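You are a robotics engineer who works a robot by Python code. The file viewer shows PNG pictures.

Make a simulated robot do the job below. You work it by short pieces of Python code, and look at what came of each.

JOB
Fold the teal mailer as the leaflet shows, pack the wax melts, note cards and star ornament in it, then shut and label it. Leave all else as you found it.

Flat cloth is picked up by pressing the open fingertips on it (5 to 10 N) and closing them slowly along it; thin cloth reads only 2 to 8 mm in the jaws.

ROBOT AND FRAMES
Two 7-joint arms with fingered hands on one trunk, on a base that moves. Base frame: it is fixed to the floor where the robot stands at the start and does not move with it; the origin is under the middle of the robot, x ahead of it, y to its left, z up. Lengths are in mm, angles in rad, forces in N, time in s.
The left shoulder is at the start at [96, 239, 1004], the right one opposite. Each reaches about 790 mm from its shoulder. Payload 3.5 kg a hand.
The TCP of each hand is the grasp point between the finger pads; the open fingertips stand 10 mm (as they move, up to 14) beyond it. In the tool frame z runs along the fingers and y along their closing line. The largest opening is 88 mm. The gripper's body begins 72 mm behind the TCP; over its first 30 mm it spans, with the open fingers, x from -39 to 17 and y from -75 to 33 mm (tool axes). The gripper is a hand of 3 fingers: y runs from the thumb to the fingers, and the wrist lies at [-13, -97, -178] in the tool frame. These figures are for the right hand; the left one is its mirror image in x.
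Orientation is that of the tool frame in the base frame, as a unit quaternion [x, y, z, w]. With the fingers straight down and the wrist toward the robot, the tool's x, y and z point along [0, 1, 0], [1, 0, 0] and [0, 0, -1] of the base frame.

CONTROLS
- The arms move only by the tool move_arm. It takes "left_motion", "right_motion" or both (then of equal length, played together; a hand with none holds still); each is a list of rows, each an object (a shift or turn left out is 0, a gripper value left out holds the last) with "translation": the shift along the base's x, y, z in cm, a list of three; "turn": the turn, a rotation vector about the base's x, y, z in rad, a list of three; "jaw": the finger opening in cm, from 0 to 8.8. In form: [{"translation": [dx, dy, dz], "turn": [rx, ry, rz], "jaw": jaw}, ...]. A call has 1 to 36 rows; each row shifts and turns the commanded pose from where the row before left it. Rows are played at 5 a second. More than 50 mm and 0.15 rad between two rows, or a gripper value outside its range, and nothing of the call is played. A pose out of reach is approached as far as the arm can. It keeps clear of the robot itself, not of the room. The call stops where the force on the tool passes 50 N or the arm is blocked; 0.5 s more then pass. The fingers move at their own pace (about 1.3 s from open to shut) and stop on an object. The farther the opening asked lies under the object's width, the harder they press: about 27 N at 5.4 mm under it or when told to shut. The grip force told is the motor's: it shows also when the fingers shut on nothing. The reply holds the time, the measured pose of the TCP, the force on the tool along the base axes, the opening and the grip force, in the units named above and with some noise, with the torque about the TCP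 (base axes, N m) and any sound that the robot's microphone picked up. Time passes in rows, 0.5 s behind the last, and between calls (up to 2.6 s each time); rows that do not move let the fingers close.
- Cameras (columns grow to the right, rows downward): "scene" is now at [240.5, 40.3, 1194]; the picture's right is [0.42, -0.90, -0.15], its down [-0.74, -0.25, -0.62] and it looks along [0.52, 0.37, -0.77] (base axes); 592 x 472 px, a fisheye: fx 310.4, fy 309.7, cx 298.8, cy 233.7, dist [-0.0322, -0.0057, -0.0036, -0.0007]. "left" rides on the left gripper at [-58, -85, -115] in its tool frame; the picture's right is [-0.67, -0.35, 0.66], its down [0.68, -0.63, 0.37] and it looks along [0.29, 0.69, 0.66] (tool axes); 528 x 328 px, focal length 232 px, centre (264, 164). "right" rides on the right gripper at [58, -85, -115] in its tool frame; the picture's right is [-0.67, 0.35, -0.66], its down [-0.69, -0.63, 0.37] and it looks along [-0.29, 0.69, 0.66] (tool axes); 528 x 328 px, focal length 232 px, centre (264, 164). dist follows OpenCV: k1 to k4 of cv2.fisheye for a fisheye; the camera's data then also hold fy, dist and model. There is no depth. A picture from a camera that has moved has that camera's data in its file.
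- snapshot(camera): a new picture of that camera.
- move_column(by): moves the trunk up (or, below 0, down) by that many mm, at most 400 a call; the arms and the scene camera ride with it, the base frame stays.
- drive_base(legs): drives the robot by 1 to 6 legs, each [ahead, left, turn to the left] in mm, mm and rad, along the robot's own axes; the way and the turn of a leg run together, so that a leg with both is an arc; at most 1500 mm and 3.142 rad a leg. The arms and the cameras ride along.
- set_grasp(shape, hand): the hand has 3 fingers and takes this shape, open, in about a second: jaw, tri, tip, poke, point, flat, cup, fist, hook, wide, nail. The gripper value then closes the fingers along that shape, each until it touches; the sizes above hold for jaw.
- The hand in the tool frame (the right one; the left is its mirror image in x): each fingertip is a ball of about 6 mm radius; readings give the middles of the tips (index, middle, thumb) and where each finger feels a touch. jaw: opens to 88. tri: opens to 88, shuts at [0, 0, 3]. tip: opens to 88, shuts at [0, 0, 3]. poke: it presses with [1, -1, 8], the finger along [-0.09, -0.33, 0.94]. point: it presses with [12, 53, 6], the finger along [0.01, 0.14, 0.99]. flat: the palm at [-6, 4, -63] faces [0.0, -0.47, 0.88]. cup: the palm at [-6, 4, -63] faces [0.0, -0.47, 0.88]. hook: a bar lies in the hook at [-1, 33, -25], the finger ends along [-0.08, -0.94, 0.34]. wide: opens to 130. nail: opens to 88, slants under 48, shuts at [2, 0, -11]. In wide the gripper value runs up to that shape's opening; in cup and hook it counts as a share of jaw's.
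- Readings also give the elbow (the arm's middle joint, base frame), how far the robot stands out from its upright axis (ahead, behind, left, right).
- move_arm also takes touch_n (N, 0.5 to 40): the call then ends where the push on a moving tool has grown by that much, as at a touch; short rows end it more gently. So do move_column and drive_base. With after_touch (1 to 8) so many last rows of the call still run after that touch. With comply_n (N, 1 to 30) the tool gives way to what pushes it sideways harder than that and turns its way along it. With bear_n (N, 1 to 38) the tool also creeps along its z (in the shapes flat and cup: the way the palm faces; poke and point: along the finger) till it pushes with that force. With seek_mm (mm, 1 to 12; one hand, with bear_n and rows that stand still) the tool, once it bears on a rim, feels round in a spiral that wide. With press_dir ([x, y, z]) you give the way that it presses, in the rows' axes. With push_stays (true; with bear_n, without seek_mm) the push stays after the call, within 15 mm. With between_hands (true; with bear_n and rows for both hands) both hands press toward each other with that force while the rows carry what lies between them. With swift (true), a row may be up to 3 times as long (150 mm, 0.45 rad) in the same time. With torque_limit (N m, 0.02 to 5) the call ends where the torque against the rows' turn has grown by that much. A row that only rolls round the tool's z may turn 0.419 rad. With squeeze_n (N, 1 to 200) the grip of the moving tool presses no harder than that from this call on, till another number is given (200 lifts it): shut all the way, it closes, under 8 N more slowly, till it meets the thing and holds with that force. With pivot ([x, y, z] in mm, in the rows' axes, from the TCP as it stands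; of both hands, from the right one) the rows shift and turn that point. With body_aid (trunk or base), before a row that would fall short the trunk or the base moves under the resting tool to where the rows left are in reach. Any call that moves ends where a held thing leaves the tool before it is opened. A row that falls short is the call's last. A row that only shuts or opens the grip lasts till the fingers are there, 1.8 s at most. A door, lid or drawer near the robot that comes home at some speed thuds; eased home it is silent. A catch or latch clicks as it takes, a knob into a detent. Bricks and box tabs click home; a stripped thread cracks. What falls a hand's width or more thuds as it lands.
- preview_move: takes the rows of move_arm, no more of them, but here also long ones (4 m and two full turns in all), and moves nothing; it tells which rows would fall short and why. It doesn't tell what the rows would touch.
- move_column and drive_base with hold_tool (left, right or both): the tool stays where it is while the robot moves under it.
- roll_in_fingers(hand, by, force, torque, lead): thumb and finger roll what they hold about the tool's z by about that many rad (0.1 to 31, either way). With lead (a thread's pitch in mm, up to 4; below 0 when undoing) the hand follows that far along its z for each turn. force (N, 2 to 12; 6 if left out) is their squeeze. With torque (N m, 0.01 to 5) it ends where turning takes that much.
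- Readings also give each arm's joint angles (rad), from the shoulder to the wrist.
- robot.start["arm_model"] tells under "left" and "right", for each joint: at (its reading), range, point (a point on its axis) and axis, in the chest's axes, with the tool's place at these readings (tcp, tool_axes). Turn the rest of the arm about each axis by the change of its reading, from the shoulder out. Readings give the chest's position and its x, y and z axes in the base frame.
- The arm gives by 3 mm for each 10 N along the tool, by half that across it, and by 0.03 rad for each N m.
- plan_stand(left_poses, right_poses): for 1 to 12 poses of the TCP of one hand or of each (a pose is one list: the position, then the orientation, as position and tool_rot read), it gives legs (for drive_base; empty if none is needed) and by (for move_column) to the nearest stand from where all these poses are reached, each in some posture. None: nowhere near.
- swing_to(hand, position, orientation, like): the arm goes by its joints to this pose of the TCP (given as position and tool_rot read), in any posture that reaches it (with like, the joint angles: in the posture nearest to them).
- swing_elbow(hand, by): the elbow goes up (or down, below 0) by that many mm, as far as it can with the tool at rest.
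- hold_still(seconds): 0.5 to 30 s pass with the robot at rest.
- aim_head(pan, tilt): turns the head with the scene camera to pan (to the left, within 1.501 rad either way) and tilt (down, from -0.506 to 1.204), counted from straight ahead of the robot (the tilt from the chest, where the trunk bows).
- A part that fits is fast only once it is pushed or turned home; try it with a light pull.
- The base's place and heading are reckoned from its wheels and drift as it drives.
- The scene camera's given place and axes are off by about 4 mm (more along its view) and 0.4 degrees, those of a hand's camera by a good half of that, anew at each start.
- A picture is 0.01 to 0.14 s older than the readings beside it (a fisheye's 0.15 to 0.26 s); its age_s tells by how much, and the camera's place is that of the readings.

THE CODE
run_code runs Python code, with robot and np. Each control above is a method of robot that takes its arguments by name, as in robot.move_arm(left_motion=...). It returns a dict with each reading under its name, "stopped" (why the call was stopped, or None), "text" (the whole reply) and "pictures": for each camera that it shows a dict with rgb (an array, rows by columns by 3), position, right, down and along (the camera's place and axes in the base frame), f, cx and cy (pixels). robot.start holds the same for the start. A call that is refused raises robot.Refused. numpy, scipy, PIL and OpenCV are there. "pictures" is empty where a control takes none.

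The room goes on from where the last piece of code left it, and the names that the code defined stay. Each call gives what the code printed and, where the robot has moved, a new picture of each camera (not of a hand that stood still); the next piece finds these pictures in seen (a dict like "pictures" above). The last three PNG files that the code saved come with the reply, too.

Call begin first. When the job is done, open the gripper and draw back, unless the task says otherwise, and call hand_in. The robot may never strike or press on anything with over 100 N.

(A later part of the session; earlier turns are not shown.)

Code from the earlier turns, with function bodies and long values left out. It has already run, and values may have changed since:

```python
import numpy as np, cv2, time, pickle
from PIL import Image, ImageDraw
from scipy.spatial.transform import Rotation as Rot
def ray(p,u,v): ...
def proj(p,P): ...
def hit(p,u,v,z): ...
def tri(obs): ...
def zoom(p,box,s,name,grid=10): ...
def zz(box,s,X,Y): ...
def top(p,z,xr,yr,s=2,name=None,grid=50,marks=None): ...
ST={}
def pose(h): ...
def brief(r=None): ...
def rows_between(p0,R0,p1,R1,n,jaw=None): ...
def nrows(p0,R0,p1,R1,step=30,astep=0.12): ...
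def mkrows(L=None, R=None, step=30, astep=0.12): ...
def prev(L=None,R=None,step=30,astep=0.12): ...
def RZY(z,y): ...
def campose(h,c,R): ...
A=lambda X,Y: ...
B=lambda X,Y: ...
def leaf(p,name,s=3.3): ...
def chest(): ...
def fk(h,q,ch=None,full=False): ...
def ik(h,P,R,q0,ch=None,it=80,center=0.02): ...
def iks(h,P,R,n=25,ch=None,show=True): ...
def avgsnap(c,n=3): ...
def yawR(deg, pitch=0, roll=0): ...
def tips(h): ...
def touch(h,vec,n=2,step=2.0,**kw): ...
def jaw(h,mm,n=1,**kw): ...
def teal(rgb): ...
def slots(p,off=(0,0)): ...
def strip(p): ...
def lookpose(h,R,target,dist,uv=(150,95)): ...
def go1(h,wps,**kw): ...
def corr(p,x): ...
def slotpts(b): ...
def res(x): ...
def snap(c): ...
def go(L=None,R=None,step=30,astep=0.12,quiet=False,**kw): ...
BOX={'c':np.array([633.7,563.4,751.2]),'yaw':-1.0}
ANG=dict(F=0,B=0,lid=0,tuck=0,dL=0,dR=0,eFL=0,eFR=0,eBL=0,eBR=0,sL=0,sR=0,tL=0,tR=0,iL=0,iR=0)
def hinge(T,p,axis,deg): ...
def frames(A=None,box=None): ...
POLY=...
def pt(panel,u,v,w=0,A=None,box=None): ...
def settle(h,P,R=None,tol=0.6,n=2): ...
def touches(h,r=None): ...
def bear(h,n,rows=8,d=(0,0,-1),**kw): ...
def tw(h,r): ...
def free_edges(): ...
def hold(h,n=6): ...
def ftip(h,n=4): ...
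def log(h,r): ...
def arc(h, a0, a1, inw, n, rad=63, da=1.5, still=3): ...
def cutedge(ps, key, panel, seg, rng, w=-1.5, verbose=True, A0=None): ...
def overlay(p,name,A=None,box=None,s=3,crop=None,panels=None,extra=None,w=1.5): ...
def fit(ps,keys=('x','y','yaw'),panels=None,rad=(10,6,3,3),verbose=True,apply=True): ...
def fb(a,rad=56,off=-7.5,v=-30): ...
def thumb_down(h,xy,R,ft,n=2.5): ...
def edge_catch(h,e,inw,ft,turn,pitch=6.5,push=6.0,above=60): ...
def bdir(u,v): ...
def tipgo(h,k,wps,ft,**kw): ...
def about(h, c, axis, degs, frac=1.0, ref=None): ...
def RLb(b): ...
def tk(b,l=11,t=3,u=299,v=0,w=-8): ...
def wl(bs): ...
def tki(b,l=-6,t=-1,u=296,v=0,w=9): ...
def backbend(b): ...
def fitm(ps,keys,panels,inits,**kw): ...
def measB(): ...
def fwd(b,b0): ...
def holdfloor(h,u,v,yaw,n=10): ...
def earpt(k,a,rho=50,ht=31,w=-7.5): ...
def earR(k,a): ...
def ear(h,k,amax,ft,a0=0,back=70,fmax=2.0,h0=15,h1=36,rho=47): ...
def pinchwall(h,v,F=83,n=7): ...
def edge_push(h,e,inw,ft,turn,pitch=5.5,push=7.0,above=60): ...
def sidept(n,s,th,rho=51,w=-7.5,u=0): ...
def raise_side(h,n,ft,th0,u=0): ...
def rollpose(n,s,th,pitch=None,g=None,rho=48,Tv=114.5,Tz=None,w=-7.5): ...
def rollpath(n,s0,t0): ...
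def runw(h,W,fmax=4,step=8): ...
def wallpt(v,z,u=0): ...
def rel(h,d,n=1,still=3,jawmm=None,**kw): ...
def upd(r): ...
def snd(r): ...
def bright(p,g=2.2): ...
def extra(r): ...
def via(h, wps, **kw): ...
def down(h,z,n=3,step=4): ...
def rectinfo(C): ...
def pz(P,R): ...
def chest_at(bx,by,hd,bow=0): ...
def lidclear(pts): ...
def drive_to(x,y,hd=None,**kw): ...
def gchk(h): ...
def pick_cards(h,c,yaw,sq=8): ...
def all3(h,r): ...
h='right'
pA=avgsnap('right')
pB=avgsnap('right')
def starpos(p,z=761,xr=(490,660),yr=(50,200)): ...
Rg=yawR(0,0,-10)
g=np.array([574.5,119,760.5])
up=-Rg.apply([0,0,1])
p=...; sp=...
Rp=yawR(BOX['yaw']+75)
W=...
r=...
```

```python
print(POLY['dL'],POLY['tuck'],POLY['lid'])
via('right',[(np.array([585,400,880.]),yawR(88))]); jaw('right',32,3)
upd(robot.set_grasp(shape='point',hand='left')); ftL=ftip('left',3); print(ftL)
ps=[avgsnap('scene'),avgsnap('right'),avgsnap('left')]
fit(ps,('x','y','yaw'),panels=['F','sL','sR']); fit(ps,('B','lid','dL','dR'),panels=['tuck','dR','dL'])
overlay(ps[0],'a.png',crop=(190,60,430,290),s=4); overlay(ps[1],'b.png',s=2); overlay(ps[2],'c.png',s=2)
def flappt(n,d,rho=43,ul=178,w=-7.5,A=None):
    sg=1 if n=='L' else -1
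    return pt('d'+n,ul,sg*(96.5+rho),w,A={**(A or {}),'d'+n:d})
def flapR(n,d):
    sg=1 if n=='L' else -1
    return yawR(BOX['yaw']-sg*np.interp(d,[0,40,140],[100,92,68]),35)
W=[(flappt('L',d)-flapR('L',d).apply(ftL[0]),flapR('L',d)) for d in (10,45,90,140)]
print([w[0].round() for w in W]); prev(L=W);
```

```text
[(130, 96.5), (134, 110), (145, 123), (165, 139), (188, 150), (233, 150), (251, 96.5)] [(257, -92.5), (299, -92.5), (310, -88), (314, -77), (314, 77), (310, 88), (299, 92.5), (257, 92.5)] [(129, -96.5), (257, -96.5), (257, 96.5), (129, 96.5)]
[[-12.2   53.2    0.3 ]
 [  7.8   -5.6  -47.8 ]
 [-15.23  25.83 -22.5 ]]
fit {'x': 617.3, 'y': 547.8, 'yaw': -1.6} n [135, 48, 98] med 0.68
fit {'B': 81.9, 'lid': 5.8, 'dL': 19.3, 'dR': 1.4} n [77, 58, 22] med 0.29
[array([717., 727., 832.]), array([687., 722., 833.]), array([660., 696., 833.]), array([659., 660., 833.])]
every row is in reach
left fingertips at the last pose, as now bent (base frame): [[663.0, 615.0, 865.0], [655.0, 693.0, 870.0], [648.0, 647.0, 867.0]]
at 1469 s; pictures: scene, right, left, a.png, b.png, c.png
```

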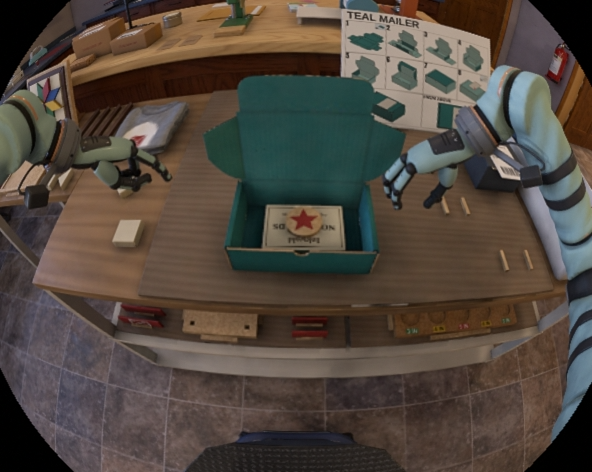

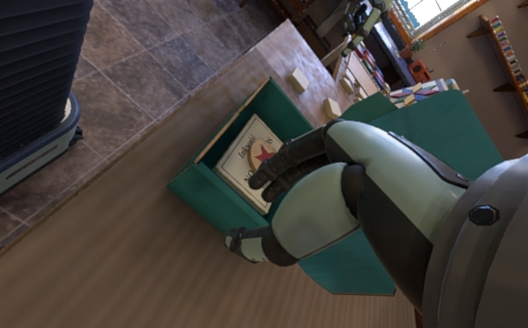

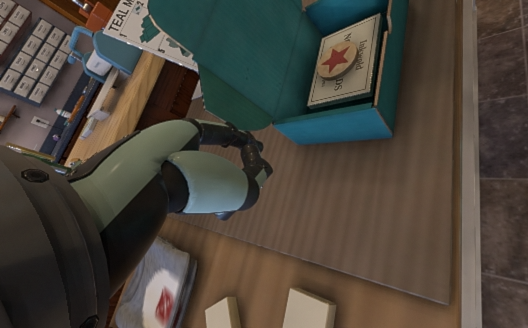

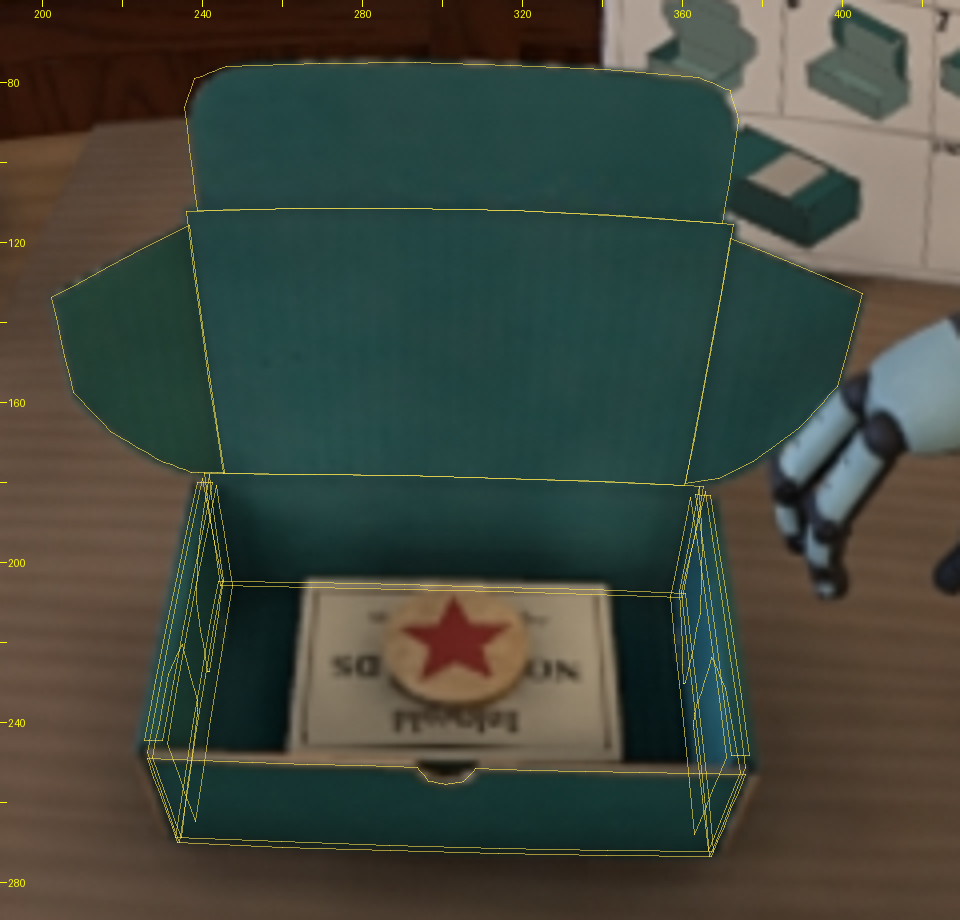

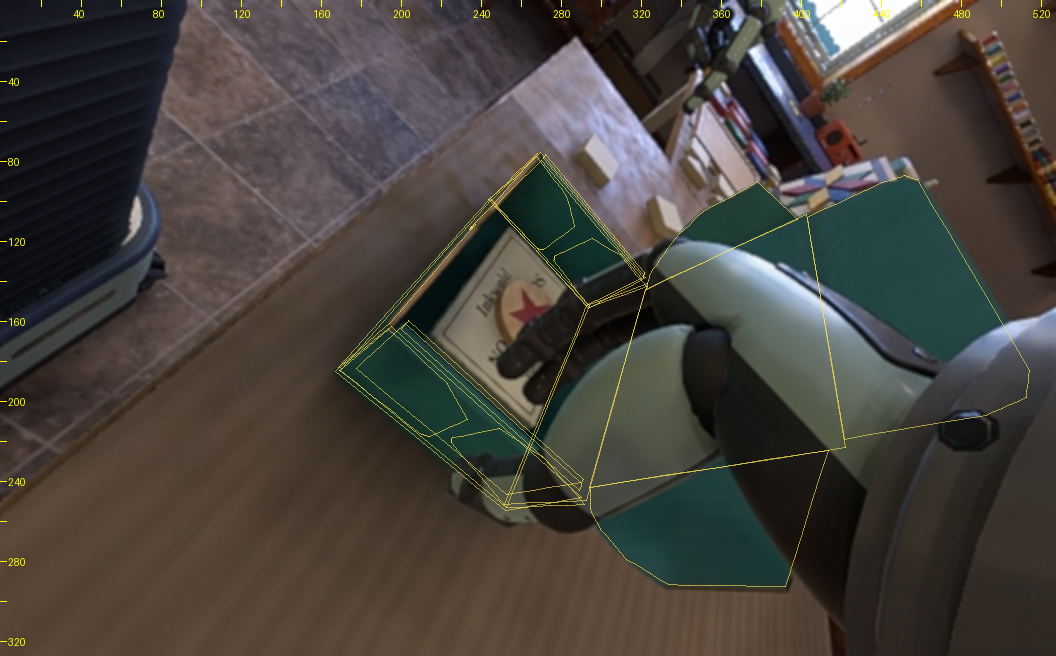

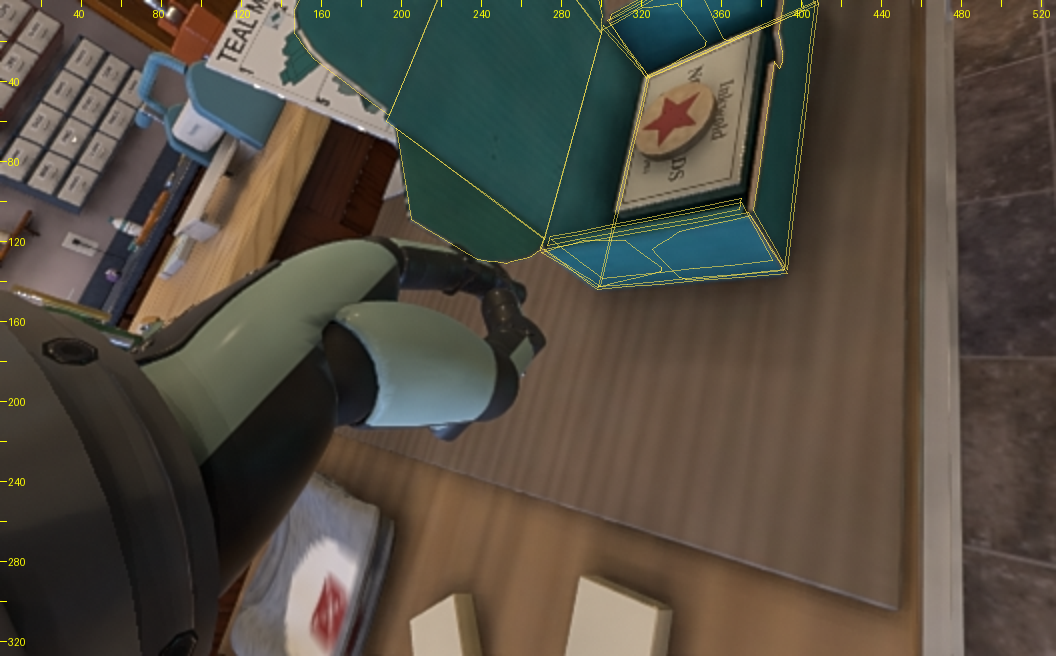

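```python
def holdside(h,u=-25,z=797,n=6,sq=12):
    sg=1 if h=='left' else -1; Rw=yawR(BOX['yaw']-sg*90); g=wallpt(sg*103.5,z,u=u)
    assert ST[h+'_finger_gap']>26 and ST[h+'_shape']=='jaw'
    r=via(h,[(np.r_[g[:2],845],Rw)]); settle(h,np.r_[g[:2],845],Rw,n=1)
    r=down(h,z,n=2.5,step=5); assert not r['stopped']
    r=jaw(h,0,3,squeeze_n=sq); r=bear(h,n,8,push_stays=True); print('hold',pose(h)[0],r[h+'_finger_gap'],r[h+'_mean force'],tw(h,r)); return r
holdside('right')
h='left'; n='L'
def flapgo(h,n,ft,ds,**k):
    r=tipgo(h,0,[(flappt(n,d,**k),flapR(n,d)) for d in ds],ft,step=7,astep=0.06,quiet=True); r=upd(robot.hold_still(seconds=0.5))
    o='left' if h=='right' else 'right'; print(ds[-1],r[h+'_mean force'],tw(h,r),'oF',r[o+'_mean force']); return np.linalg.norm(r[h+'_mean force'])
s=flappt(n,5,rho=42,ul=190,w=-14); R=flapR(n,5)
for w in [(np.array([600,790,900.]),R),(s+[15,70,10],R),(s+[8,30,0],R),(s,R)]: tipgo(h,0,[w],ftL,quiet=True)
for ds in ((15,25,35),(45,55,65),(75,85,95)):
    if flapgo(h,n,ftL,ds,rho=42,ul=190)>3.5: break
p=avgsnap('scene'); overlay(p,'a.png',crop=(190,60,430,290),s=4,A={'dL':ds[-1]})
```

```text
hold [590.1 447.  796.2] 3.3 [0.77, 0.03, 5.22] [[584.0, 448.8, 792.2], [599.0, 448.4, 793.0], [589.4, 439.7, 793.9]]
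  >> ['left hand out of reach, approached as far as the arm can: row 10 (row 10: joint 5 at its end (1 is at the shoulder); short by 7.0 mm and 0.105 rad)']
t=1480.0 stop=None
 L p=[615.4 826.  873.1] z=[-0.06 -0.52 -0.85] y=[-0.06 -0.85  0.53] F=[-0.1  0.7 -0.5] gap=0.0 gf=0.0
 R p=[590.1 447.  796.1] z=[ 0.  0. -1.] y=[0.02 1.   0.  ] F=[ 1.1 -0.1  5.4] gap=3.3 gf=11.8
  | left hand out of reach, approached as far as the arm can: row 10 (row 10: joint 5 at its end (1 is at the shoulder); short by 7.0 mm and 0.105 rad)
  | right_still pressing with: 6
  | right_touch: [[6.1, 2.3, 3.6], [-9.4, 2.1, 3.0], [0.9, -8.3, 1.6]]
  | left joints allow a turn about the tool's z of: [0.0, -3.142]
  | stops so far: 2, the hardest at 55 N
  >> ['left hand out of reach, approached as far as the arm can: row 4 (row 4: the arm is stretched; short by 5.0 mm and 0.0 rad)']
t=1481.5 stop=None
 L p=[717.1 802.8 858. ] z=[-0.1  -0.56 -0.83] y=[-0.13 -0.82  0.56] F=[-0.1  0.  -0.4] gap=0.0 gf=0.1
 R p=[590.1 447.1 796. ] z=[ 0.  0. -1.] y=[0.02 1.   0.  ] F=[ 0.6 -0.1  6.3] gap=3.3 gf=12.0
  | left hand out of reach, approached as far as the arm can: row 4 (row 4: the arm is stretched; short by 5.0 mm and 0.0 rad)
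  | right_still pressing with: 6
  | right_touch: [[6.3, 1.2, 3.7], [-9.1, 2.4, 3.0], [-0.2, -7.9, 1.9]]
  | left joints allow a turn about the tool's z of: [0.0, 0.0]
  | stops so far: 2, the hardest at 55 N
  >> ['left hand out of reach, approached as far as the arm can: row 1 (row 1: the arm is stretched; short by 19.0 mm and 0.017 rad)']
t=1482.2 stop=None
 L p=[719.1 794.8 854.8] z=[-0.1  -0.55 -0.83] y=[-0.13 -0.82  0.56] F=[-0.3  0.2  0.1] gap=0.0 gf=0.0
 R p=[590.2 447.  796. ] z=[ 0.  0. -1.] y=[0.02 1.   0.  ] F=[0.  0.1 5.3] gap=3.3 gf=12.5
  | left hand out of reach, approached as far as the arm can: row 1 (row 1: the arm is stretched; short by 19.0 mm and 0.017 rad)
  | right_still pressing with: 6
  | right_touch: [[6.2, 2.8, 3.9], [-9.0, 1.9, 2.8], [-0.2, -8.4, 1.9]]
  | left joints allow a turn about the tool's z of: [0.0, -3.665]
  | stops so far: 2, the hardest at 55 N
35 [1.1, 0.96, -0.09] [[673.1, 675.0, 874.7], None, None] oF [-1.68, 0.02, 6.15]
65 [1.13, 1.34, 0.21] [[661.4, 660.5, 874.3], None, None] oF [-1.56, -0.08, 6.07]
95 [2.32, 8.28, 2.3] [[652.8, 646.7, 874.9], None, None] oF [0.17, -5.01, 6.25]
at 1490 s; pictures: scene, right, left, a.png
```

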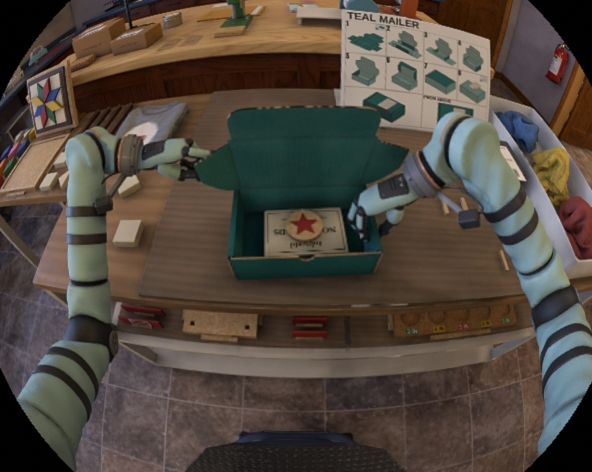

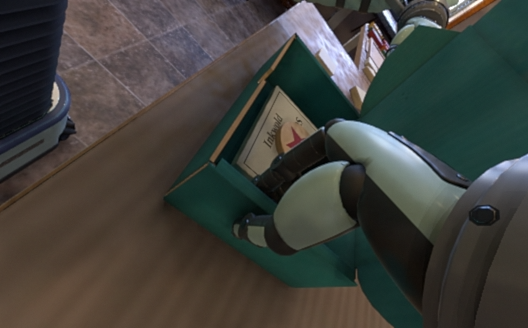

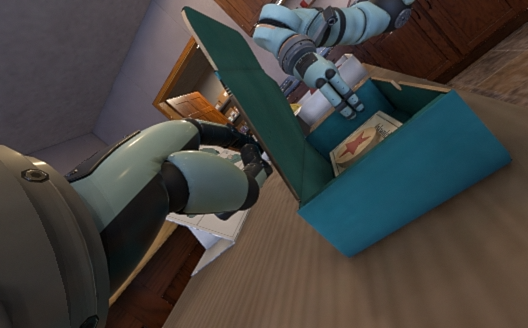

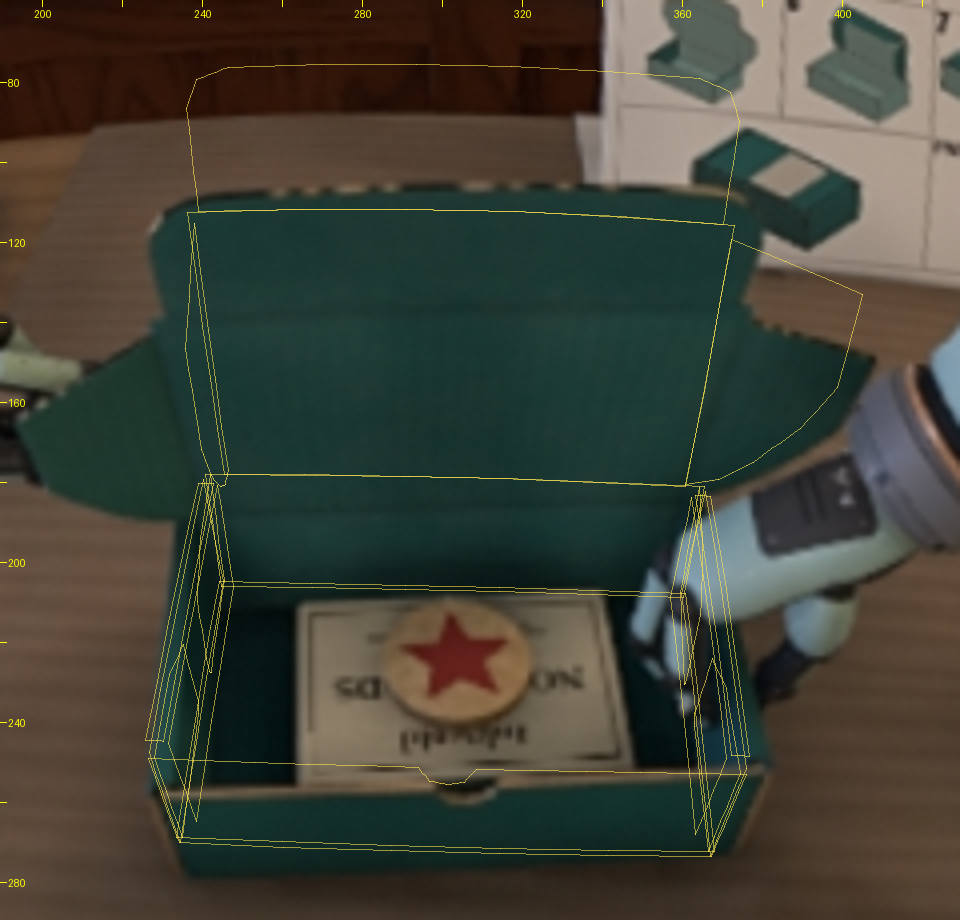

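```python
p,R=pose('left')
via('left',[(p+[10,12,0],R),(p+[25,55,0],R),(p+[10,110,15],R)],step=8)
r=jaw('right',32,3); rel('right',[0,0,60],n=4,still=2)
via('right',[(np.array([575,390,885.]),yawR(80))]); via('left',[(np.array([590,810,890.]),yawR(-60,10))])
upd(robot.hold_still(seconds=0.5))
ps=[avgsnap('scene'),avgsnap('right'),avgsnap('left')]
BOX['c'][0]-=4; BOX['yaw']+=2; ANG.update(B=88,lid=3)
for i in range(2):
    fit(ps,('x','y','yaw'),panels=['F','sL','sR']); fit(ps,('B','lid','dL','dR'),panels=['tuck','dR','dL'])
overlay(ps[0],'a.png',crop=(190,60,430,290),s=4); overlay(ps[1],'b.png',s=2); overlay(ps[2],'c.png',s=2)
```

```text
[588.9 447.1 853.3] gap 33.3 gf 0.1 F [0.43, 0.37, 0.54] oF [0.32, 0.09, 0.17] []
fit {'x': 608.1, 'y': 545.9, 'yaw': 3.8} n [120, 125, 124] med 0.61
fit {'B': 90.3, 'lid': 3.4, 'dL': 17.4, 'dR': -1.8} n [87, 63, 36] med 0.49
fit {'x': 608.0, 'y': 546.0, 'yaw': 3.8} n [120, 124, 124] med 0.71
fit {'B': 90.3, 'lid': 3.3, 'dL': 17.5, 'dR': -2.0} n [87, 64, 36] med 0.48
at 1501 s; pictures: scene, right, left, a.png, b.png, c.png
```

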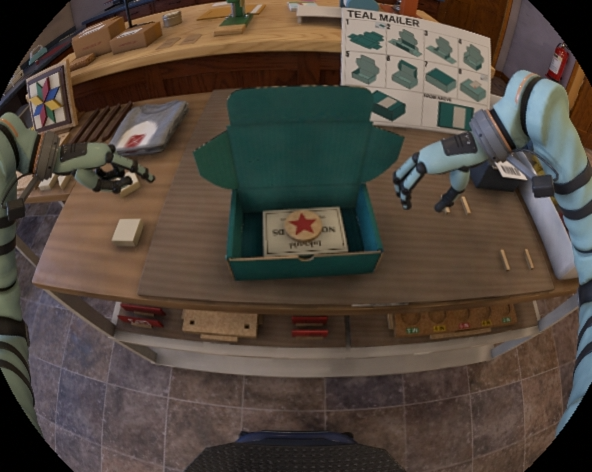

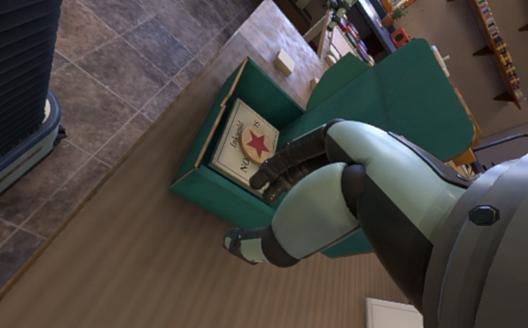

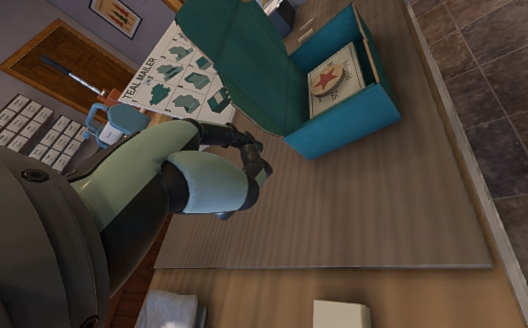

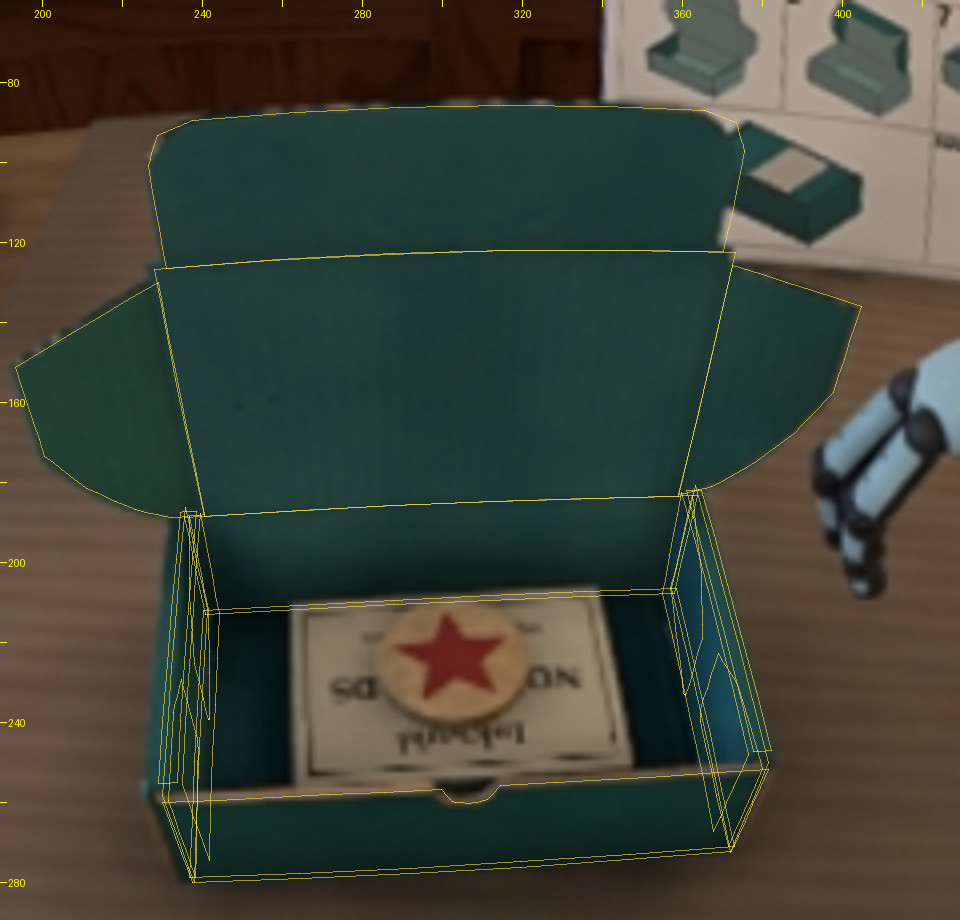

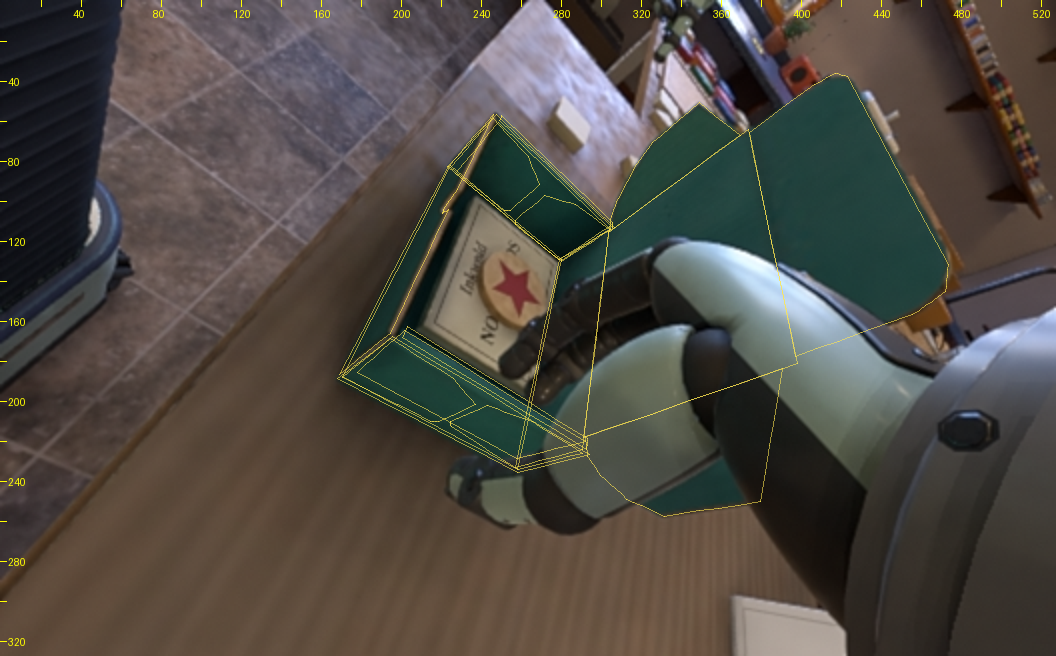

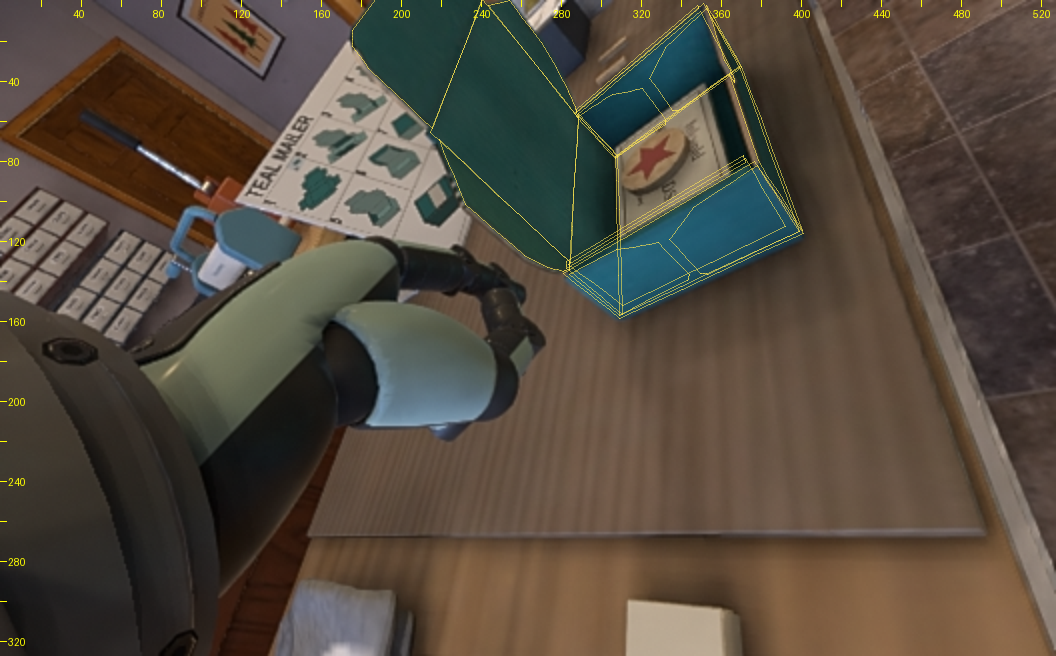

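```python
def holdtuck(h,v,back=18,roll=15):
    sg=1 if h=='left' else -1
    Rt=yawR(BOX['yaw'],0,-sg*roll); g=pt('tuck',280,v); up=-Rt.apply([0,0,1])
    assert ST[h+'_finger_gap']>26 and ST[h+'_shape']=='jaw'
    p=pose(h)[0]
    W=[(np.array([570,p[1],1040.]),yawR(BOX['yaw']-sg*40,0,-sg*roll)),(g+up*70-bdir(50,0),Rt),(g+up*62,Rt)]
    r=prev(**{'L' if h=='left' else 'R':W+[(g,Rt)]}); assert 'every row' in r['text']
    r=via(h,W); assert not r['bad']; settle(h,g+up*62,Rt,n=1); assert ST[h+'_finger_gap']>26
    r=upd(robot.move_arm(**{h+'_motion':[{'translation':(-up*6.2/12).tolist()}]*12},touch_n=2)); assert not r['stopped']
    r=jaw(h,0,2,squeeze_n=22); r=rel(h,bdir(back,0)+[0,0,-0.5],n=5,still=3); print(tw(h,r),ST[h+'_elbow'],ST[h+'_joint angles']); return r
jaw('right',40,2); holdtuck('right',58)
ps=[avgsnap('scene'),avgsnap('left')]; ANG['B']=86; ANG['lid']=2
fit(ps,('x','y','yaw'),panels=['F','sL','sR']); fit(ps,('B','lid','dL'),panels=['tuck','dR','dL'])
overlay(ps[0],'a.png',crop=(190,60,430,290),s=4); overlay(ps[1],'c.png',s=2)
```

```text
every row is in reach
right fingertips at the last pose, as now bent (base frame): [[686.0, 614.0, 961.0], [687.0, 600.0, 958.0], [633.0, 606.0, 961.0]]
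[677.2 608.5 963. ] gap 0.1 gf 22.0 F [-0.14, 0.58, 1.11] oF [0.39, -0.01, 0.06] []
[[674.5, 614.5, 962.1], [675.3, 599.2, 958.5], [672.0, 608.8, 960.8]] [498.3, 281.2, 1048.5] [1.953, 0.66, -1.014, 1.566, 1.665, -1.74, 1.871]
fit {'x': 607.0, 'y': 549.0, 'yaw': 4.4} n [131, 113] med 0.86
fit {'B': 92.0, 'lid': -4.5, 'dL': 17.5} n [80, 44] med 0.44
at 1516 s; pictures: scene, right, a.png, c.png
```

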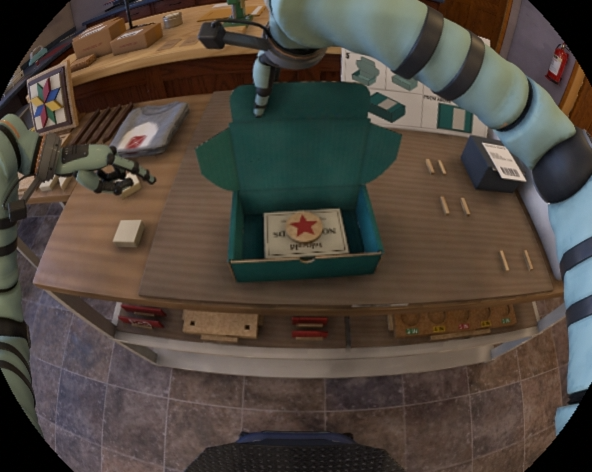

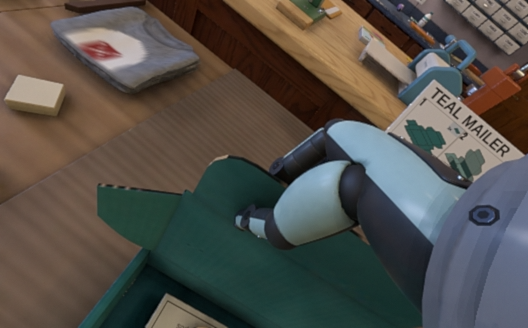

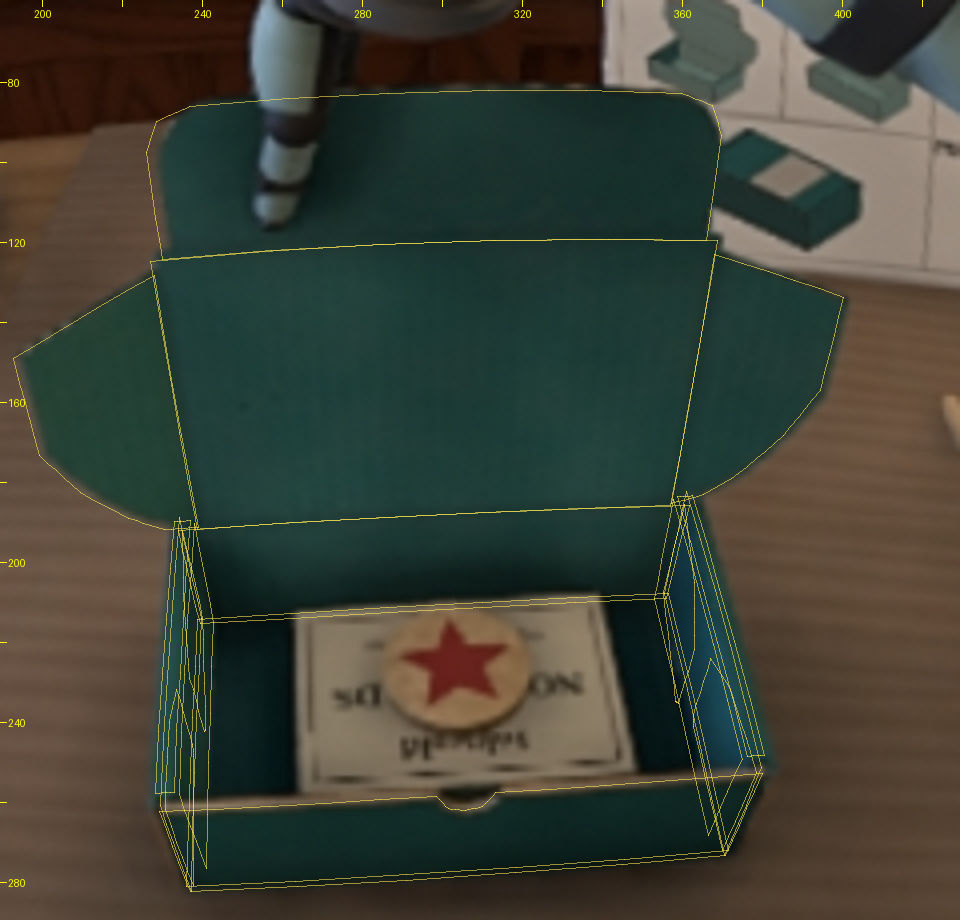

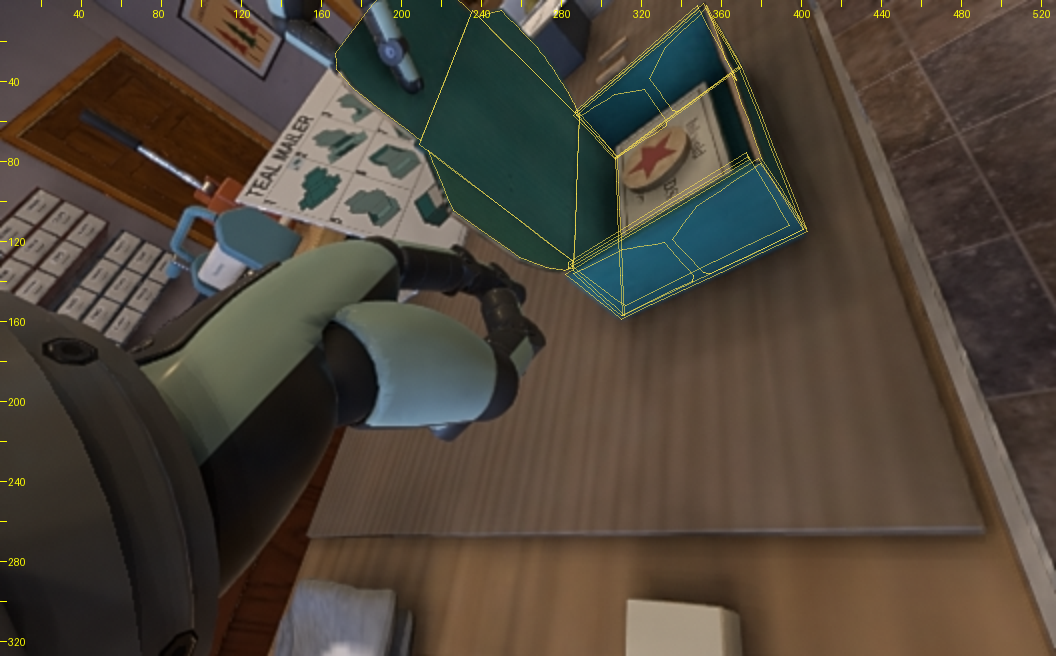

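```python
BOX['c'][:2]=[608,546.5]; BOX['yaw']=3.9; ANG.update(B=90.3,lid=-2.3)
def flapR(n,d):
    sg=1 if n=='L' else -1
    return yawR(BOX['yaw']-sg*np.interp(d,[0,40,140],[96,90,68]),28)
h='left'; n='L'; K=dict(rho=42,ul=192)
s=flappt(n,12,w=-13,**K); R=flapR(n,12); sg=1
W=[(s+bdir(-50,sg*45),R),(s+bdir(3,sg*32),R),(s,R)]
r=prev(L=[(p-R.apply(ftL[0]),R) for p,R in W]); assert 'every row' in r['text']
for w in W: tipgo(h,0,[w],ftL,quiet=True)
for ds in ((20,28,36),(44,52),(60,68)):
    if flapgo(h,n,ftL,ds,**K)>3.5: break
p=avgsnap('scene'); overlay(p,'a.png',crop=(190,60,430,290),s=4,A={'dL':ds[-1]}); overlay(avgsnap('right'),'b.png',s=2,A={'dL':ds[-1]})
```

```text
every row is in reach
left fingertips at the last pose, as now bent (base frame): [[670.0, 691.0, 878.0], [690.0, 766.0, 893.0], [666.0, 725.0, 885.0]]
36 [1.55, 0.41, -0.06] [[645.9, 680.8, 875.6], None, None] oF [-1.6, 0.15, 1.55]
52 [0.75, 1.73, -0.62] [[636.9, 670.3, 874.4], None, None] oF [-0.99, -1.43, 0.95]
68 [0.97, 2.64, -0.08] [[628.4, 661.8, 877.2], None, None] oF [-0.79, -1.67, 0.68]
at 1524 s; pictures: scene, left, a.png, b.png
```

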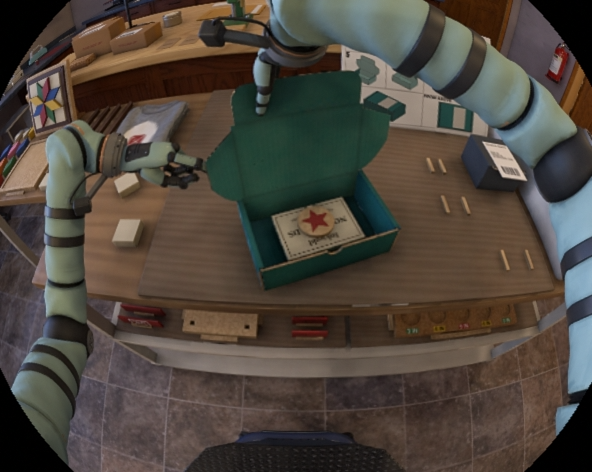

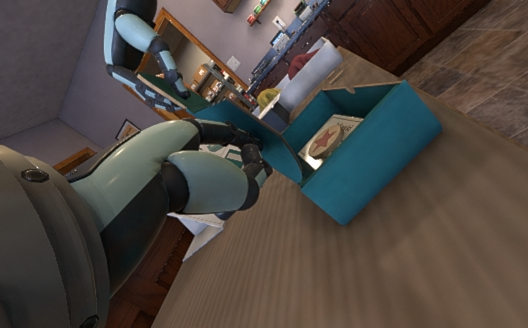

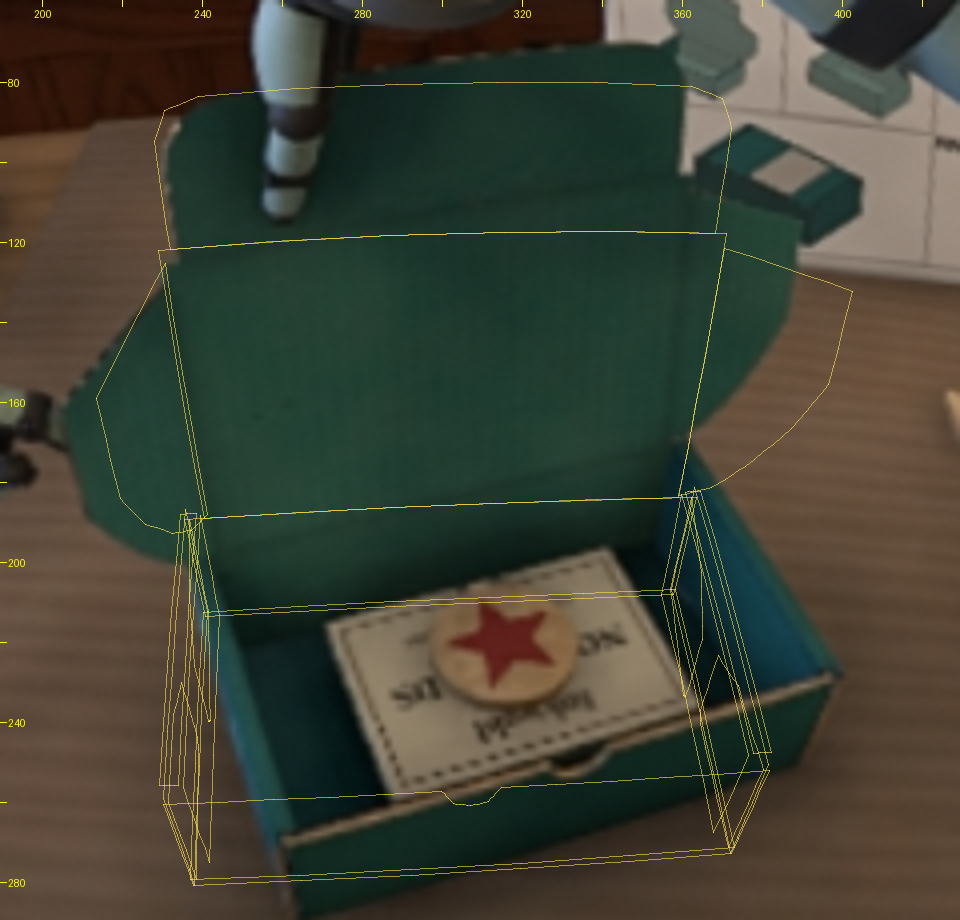

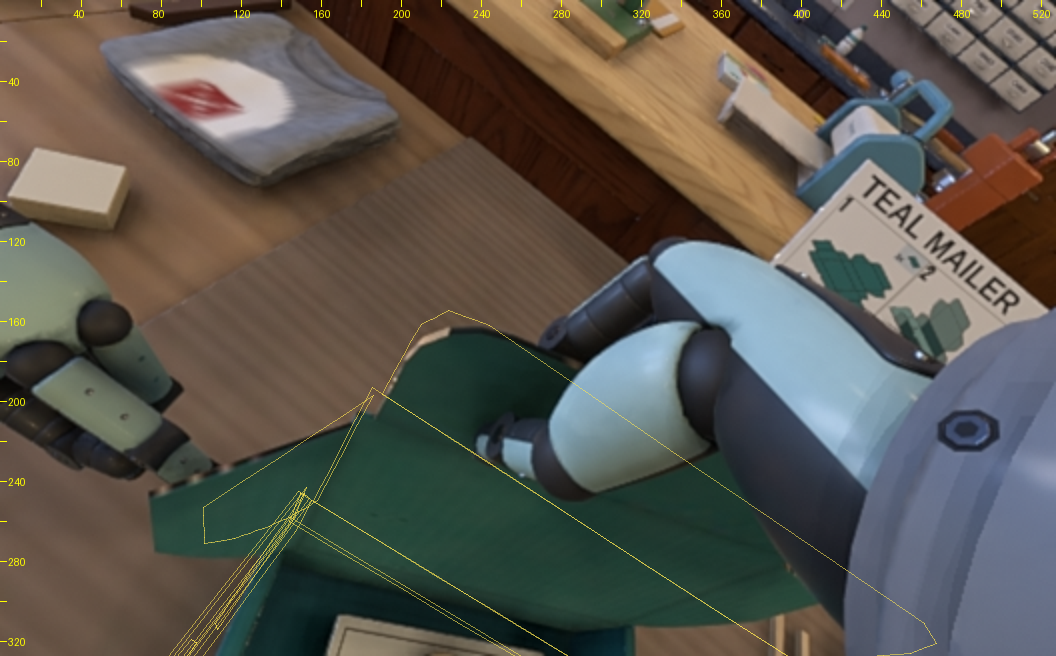

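```python
p,R=pose('left')
via('left',[(p+[8,14,0],R),(p+[0,70,10],R)],step=8)
r=bear('right',8,10,push_stays=True); print(pose('right')[0],r['right_mean force'],tw('right',r))
ps=[avgsnap('scene'),avgsnap('left'),avgsnap('right')]
def rotbox(deg,c):
    Q=Rot.from_euler('z',deg,degrees=True); c=np.r_[c[:2],750.5]; BOX['c']=c+Q.apply(BOX['c']-c); BOX['yaw']+=deg
p=ps[0]
fl=hit(p,*(np.array([283,845])/4+[190,60]),814); fr=hit(p,*(np.array([838,678])/4+[190,60]),814); print(fl,fr)
Image.fromarray(p['rgb'][60:300,190:430]).resize((960,960),Image.BICUBIC).save('a.png')
```

```text
[678.4 605.5 961.4] [0.71, -1.38, 7.43] [[675.8, 611.2, 960.4], [680.5, 595.9, 956.1], [673.5, 607.1, 959.9]]
[516.21 603.02 814.  ] [585.34 403.3  814.  ]
at 1530 s; pictures: scene, left, a.png
```

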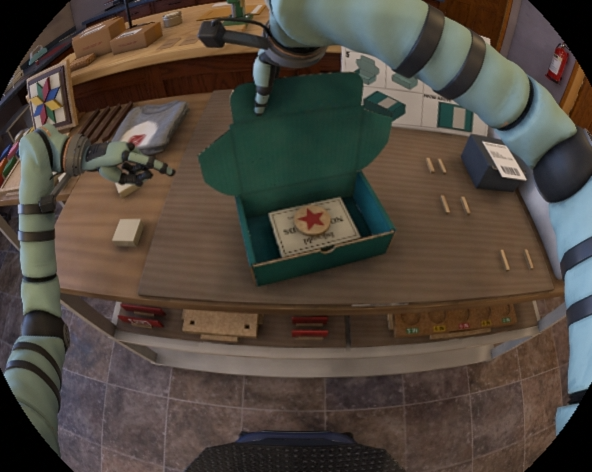

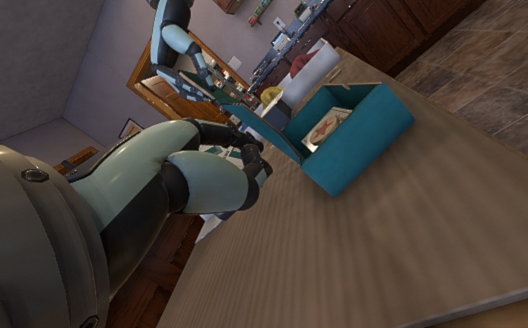

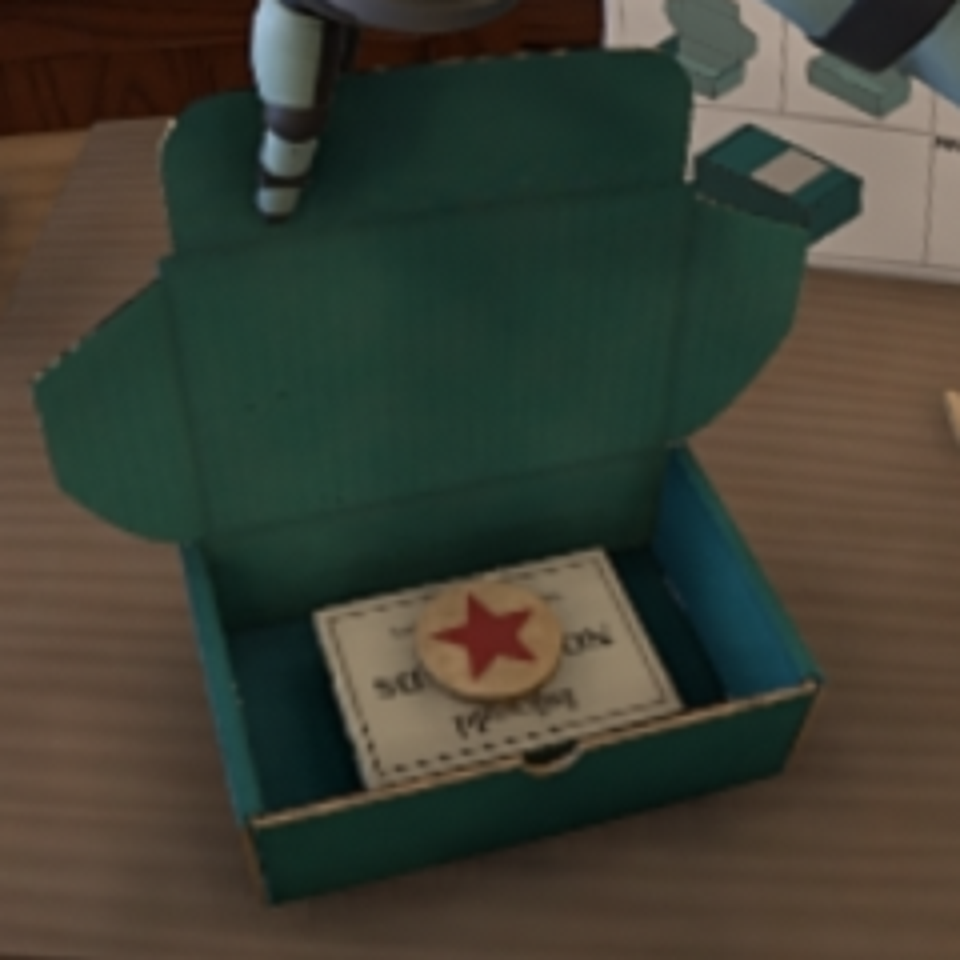

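```python
def boxfromfront(p,a,b):
    fl=hit(p,*a,814); fr=hit(p,*b,814); d=fl-fr; BOX['yaw']=np.degrees(np.arctan2(d[1],d[0]))-90
    BOX['c'][:2]=((fl+fr)/2+bdir(66,0))[:2]; print(BOX,np.linalg.norm(d))
boxfromfront(p,np.array([252,823])/4+[190,60],np.array([818,682])/4+[190,60])
ANG.update(B=90,lid=-2,dL=22)
for i in range(2):
    fit(ps[:2],('x','y','yaw'),panels=['F','sL','sR']); fit(ps,('lid','dL','tuck'),panels=['tuck','dR','dL'])
overlay(ps[0],'a.png',crop=(190,60,430,300),s=4); overlay(ps[1],'c.png',s=2); overlay(ps[2],'b.png',s=2)
```

```text
{'c': array([617.26, 531.31, 750.5 ]), 'yaw': np.float64(16.277863727574513)} 210.72179031044234
fit {'x': 618.4, 'y': 533.1, 'yaw': 16.2} n [130, 104] med 0.48
fit {'lid': -2.7, 'dL': 18.4, 'tuck': -4.3} n [74, 57, 46] med 0.75
fit {'x': 618.4, 'y': 533.1, 'yaw': 16.2} n [129, 104] med 0.49
fit {'lid': -2.7, 'dL': 18.4, 'tuck': -4.2} n [74, 57, 46] med 0.75
at 1530 s; pictures: a.png, c.png, b.png
```

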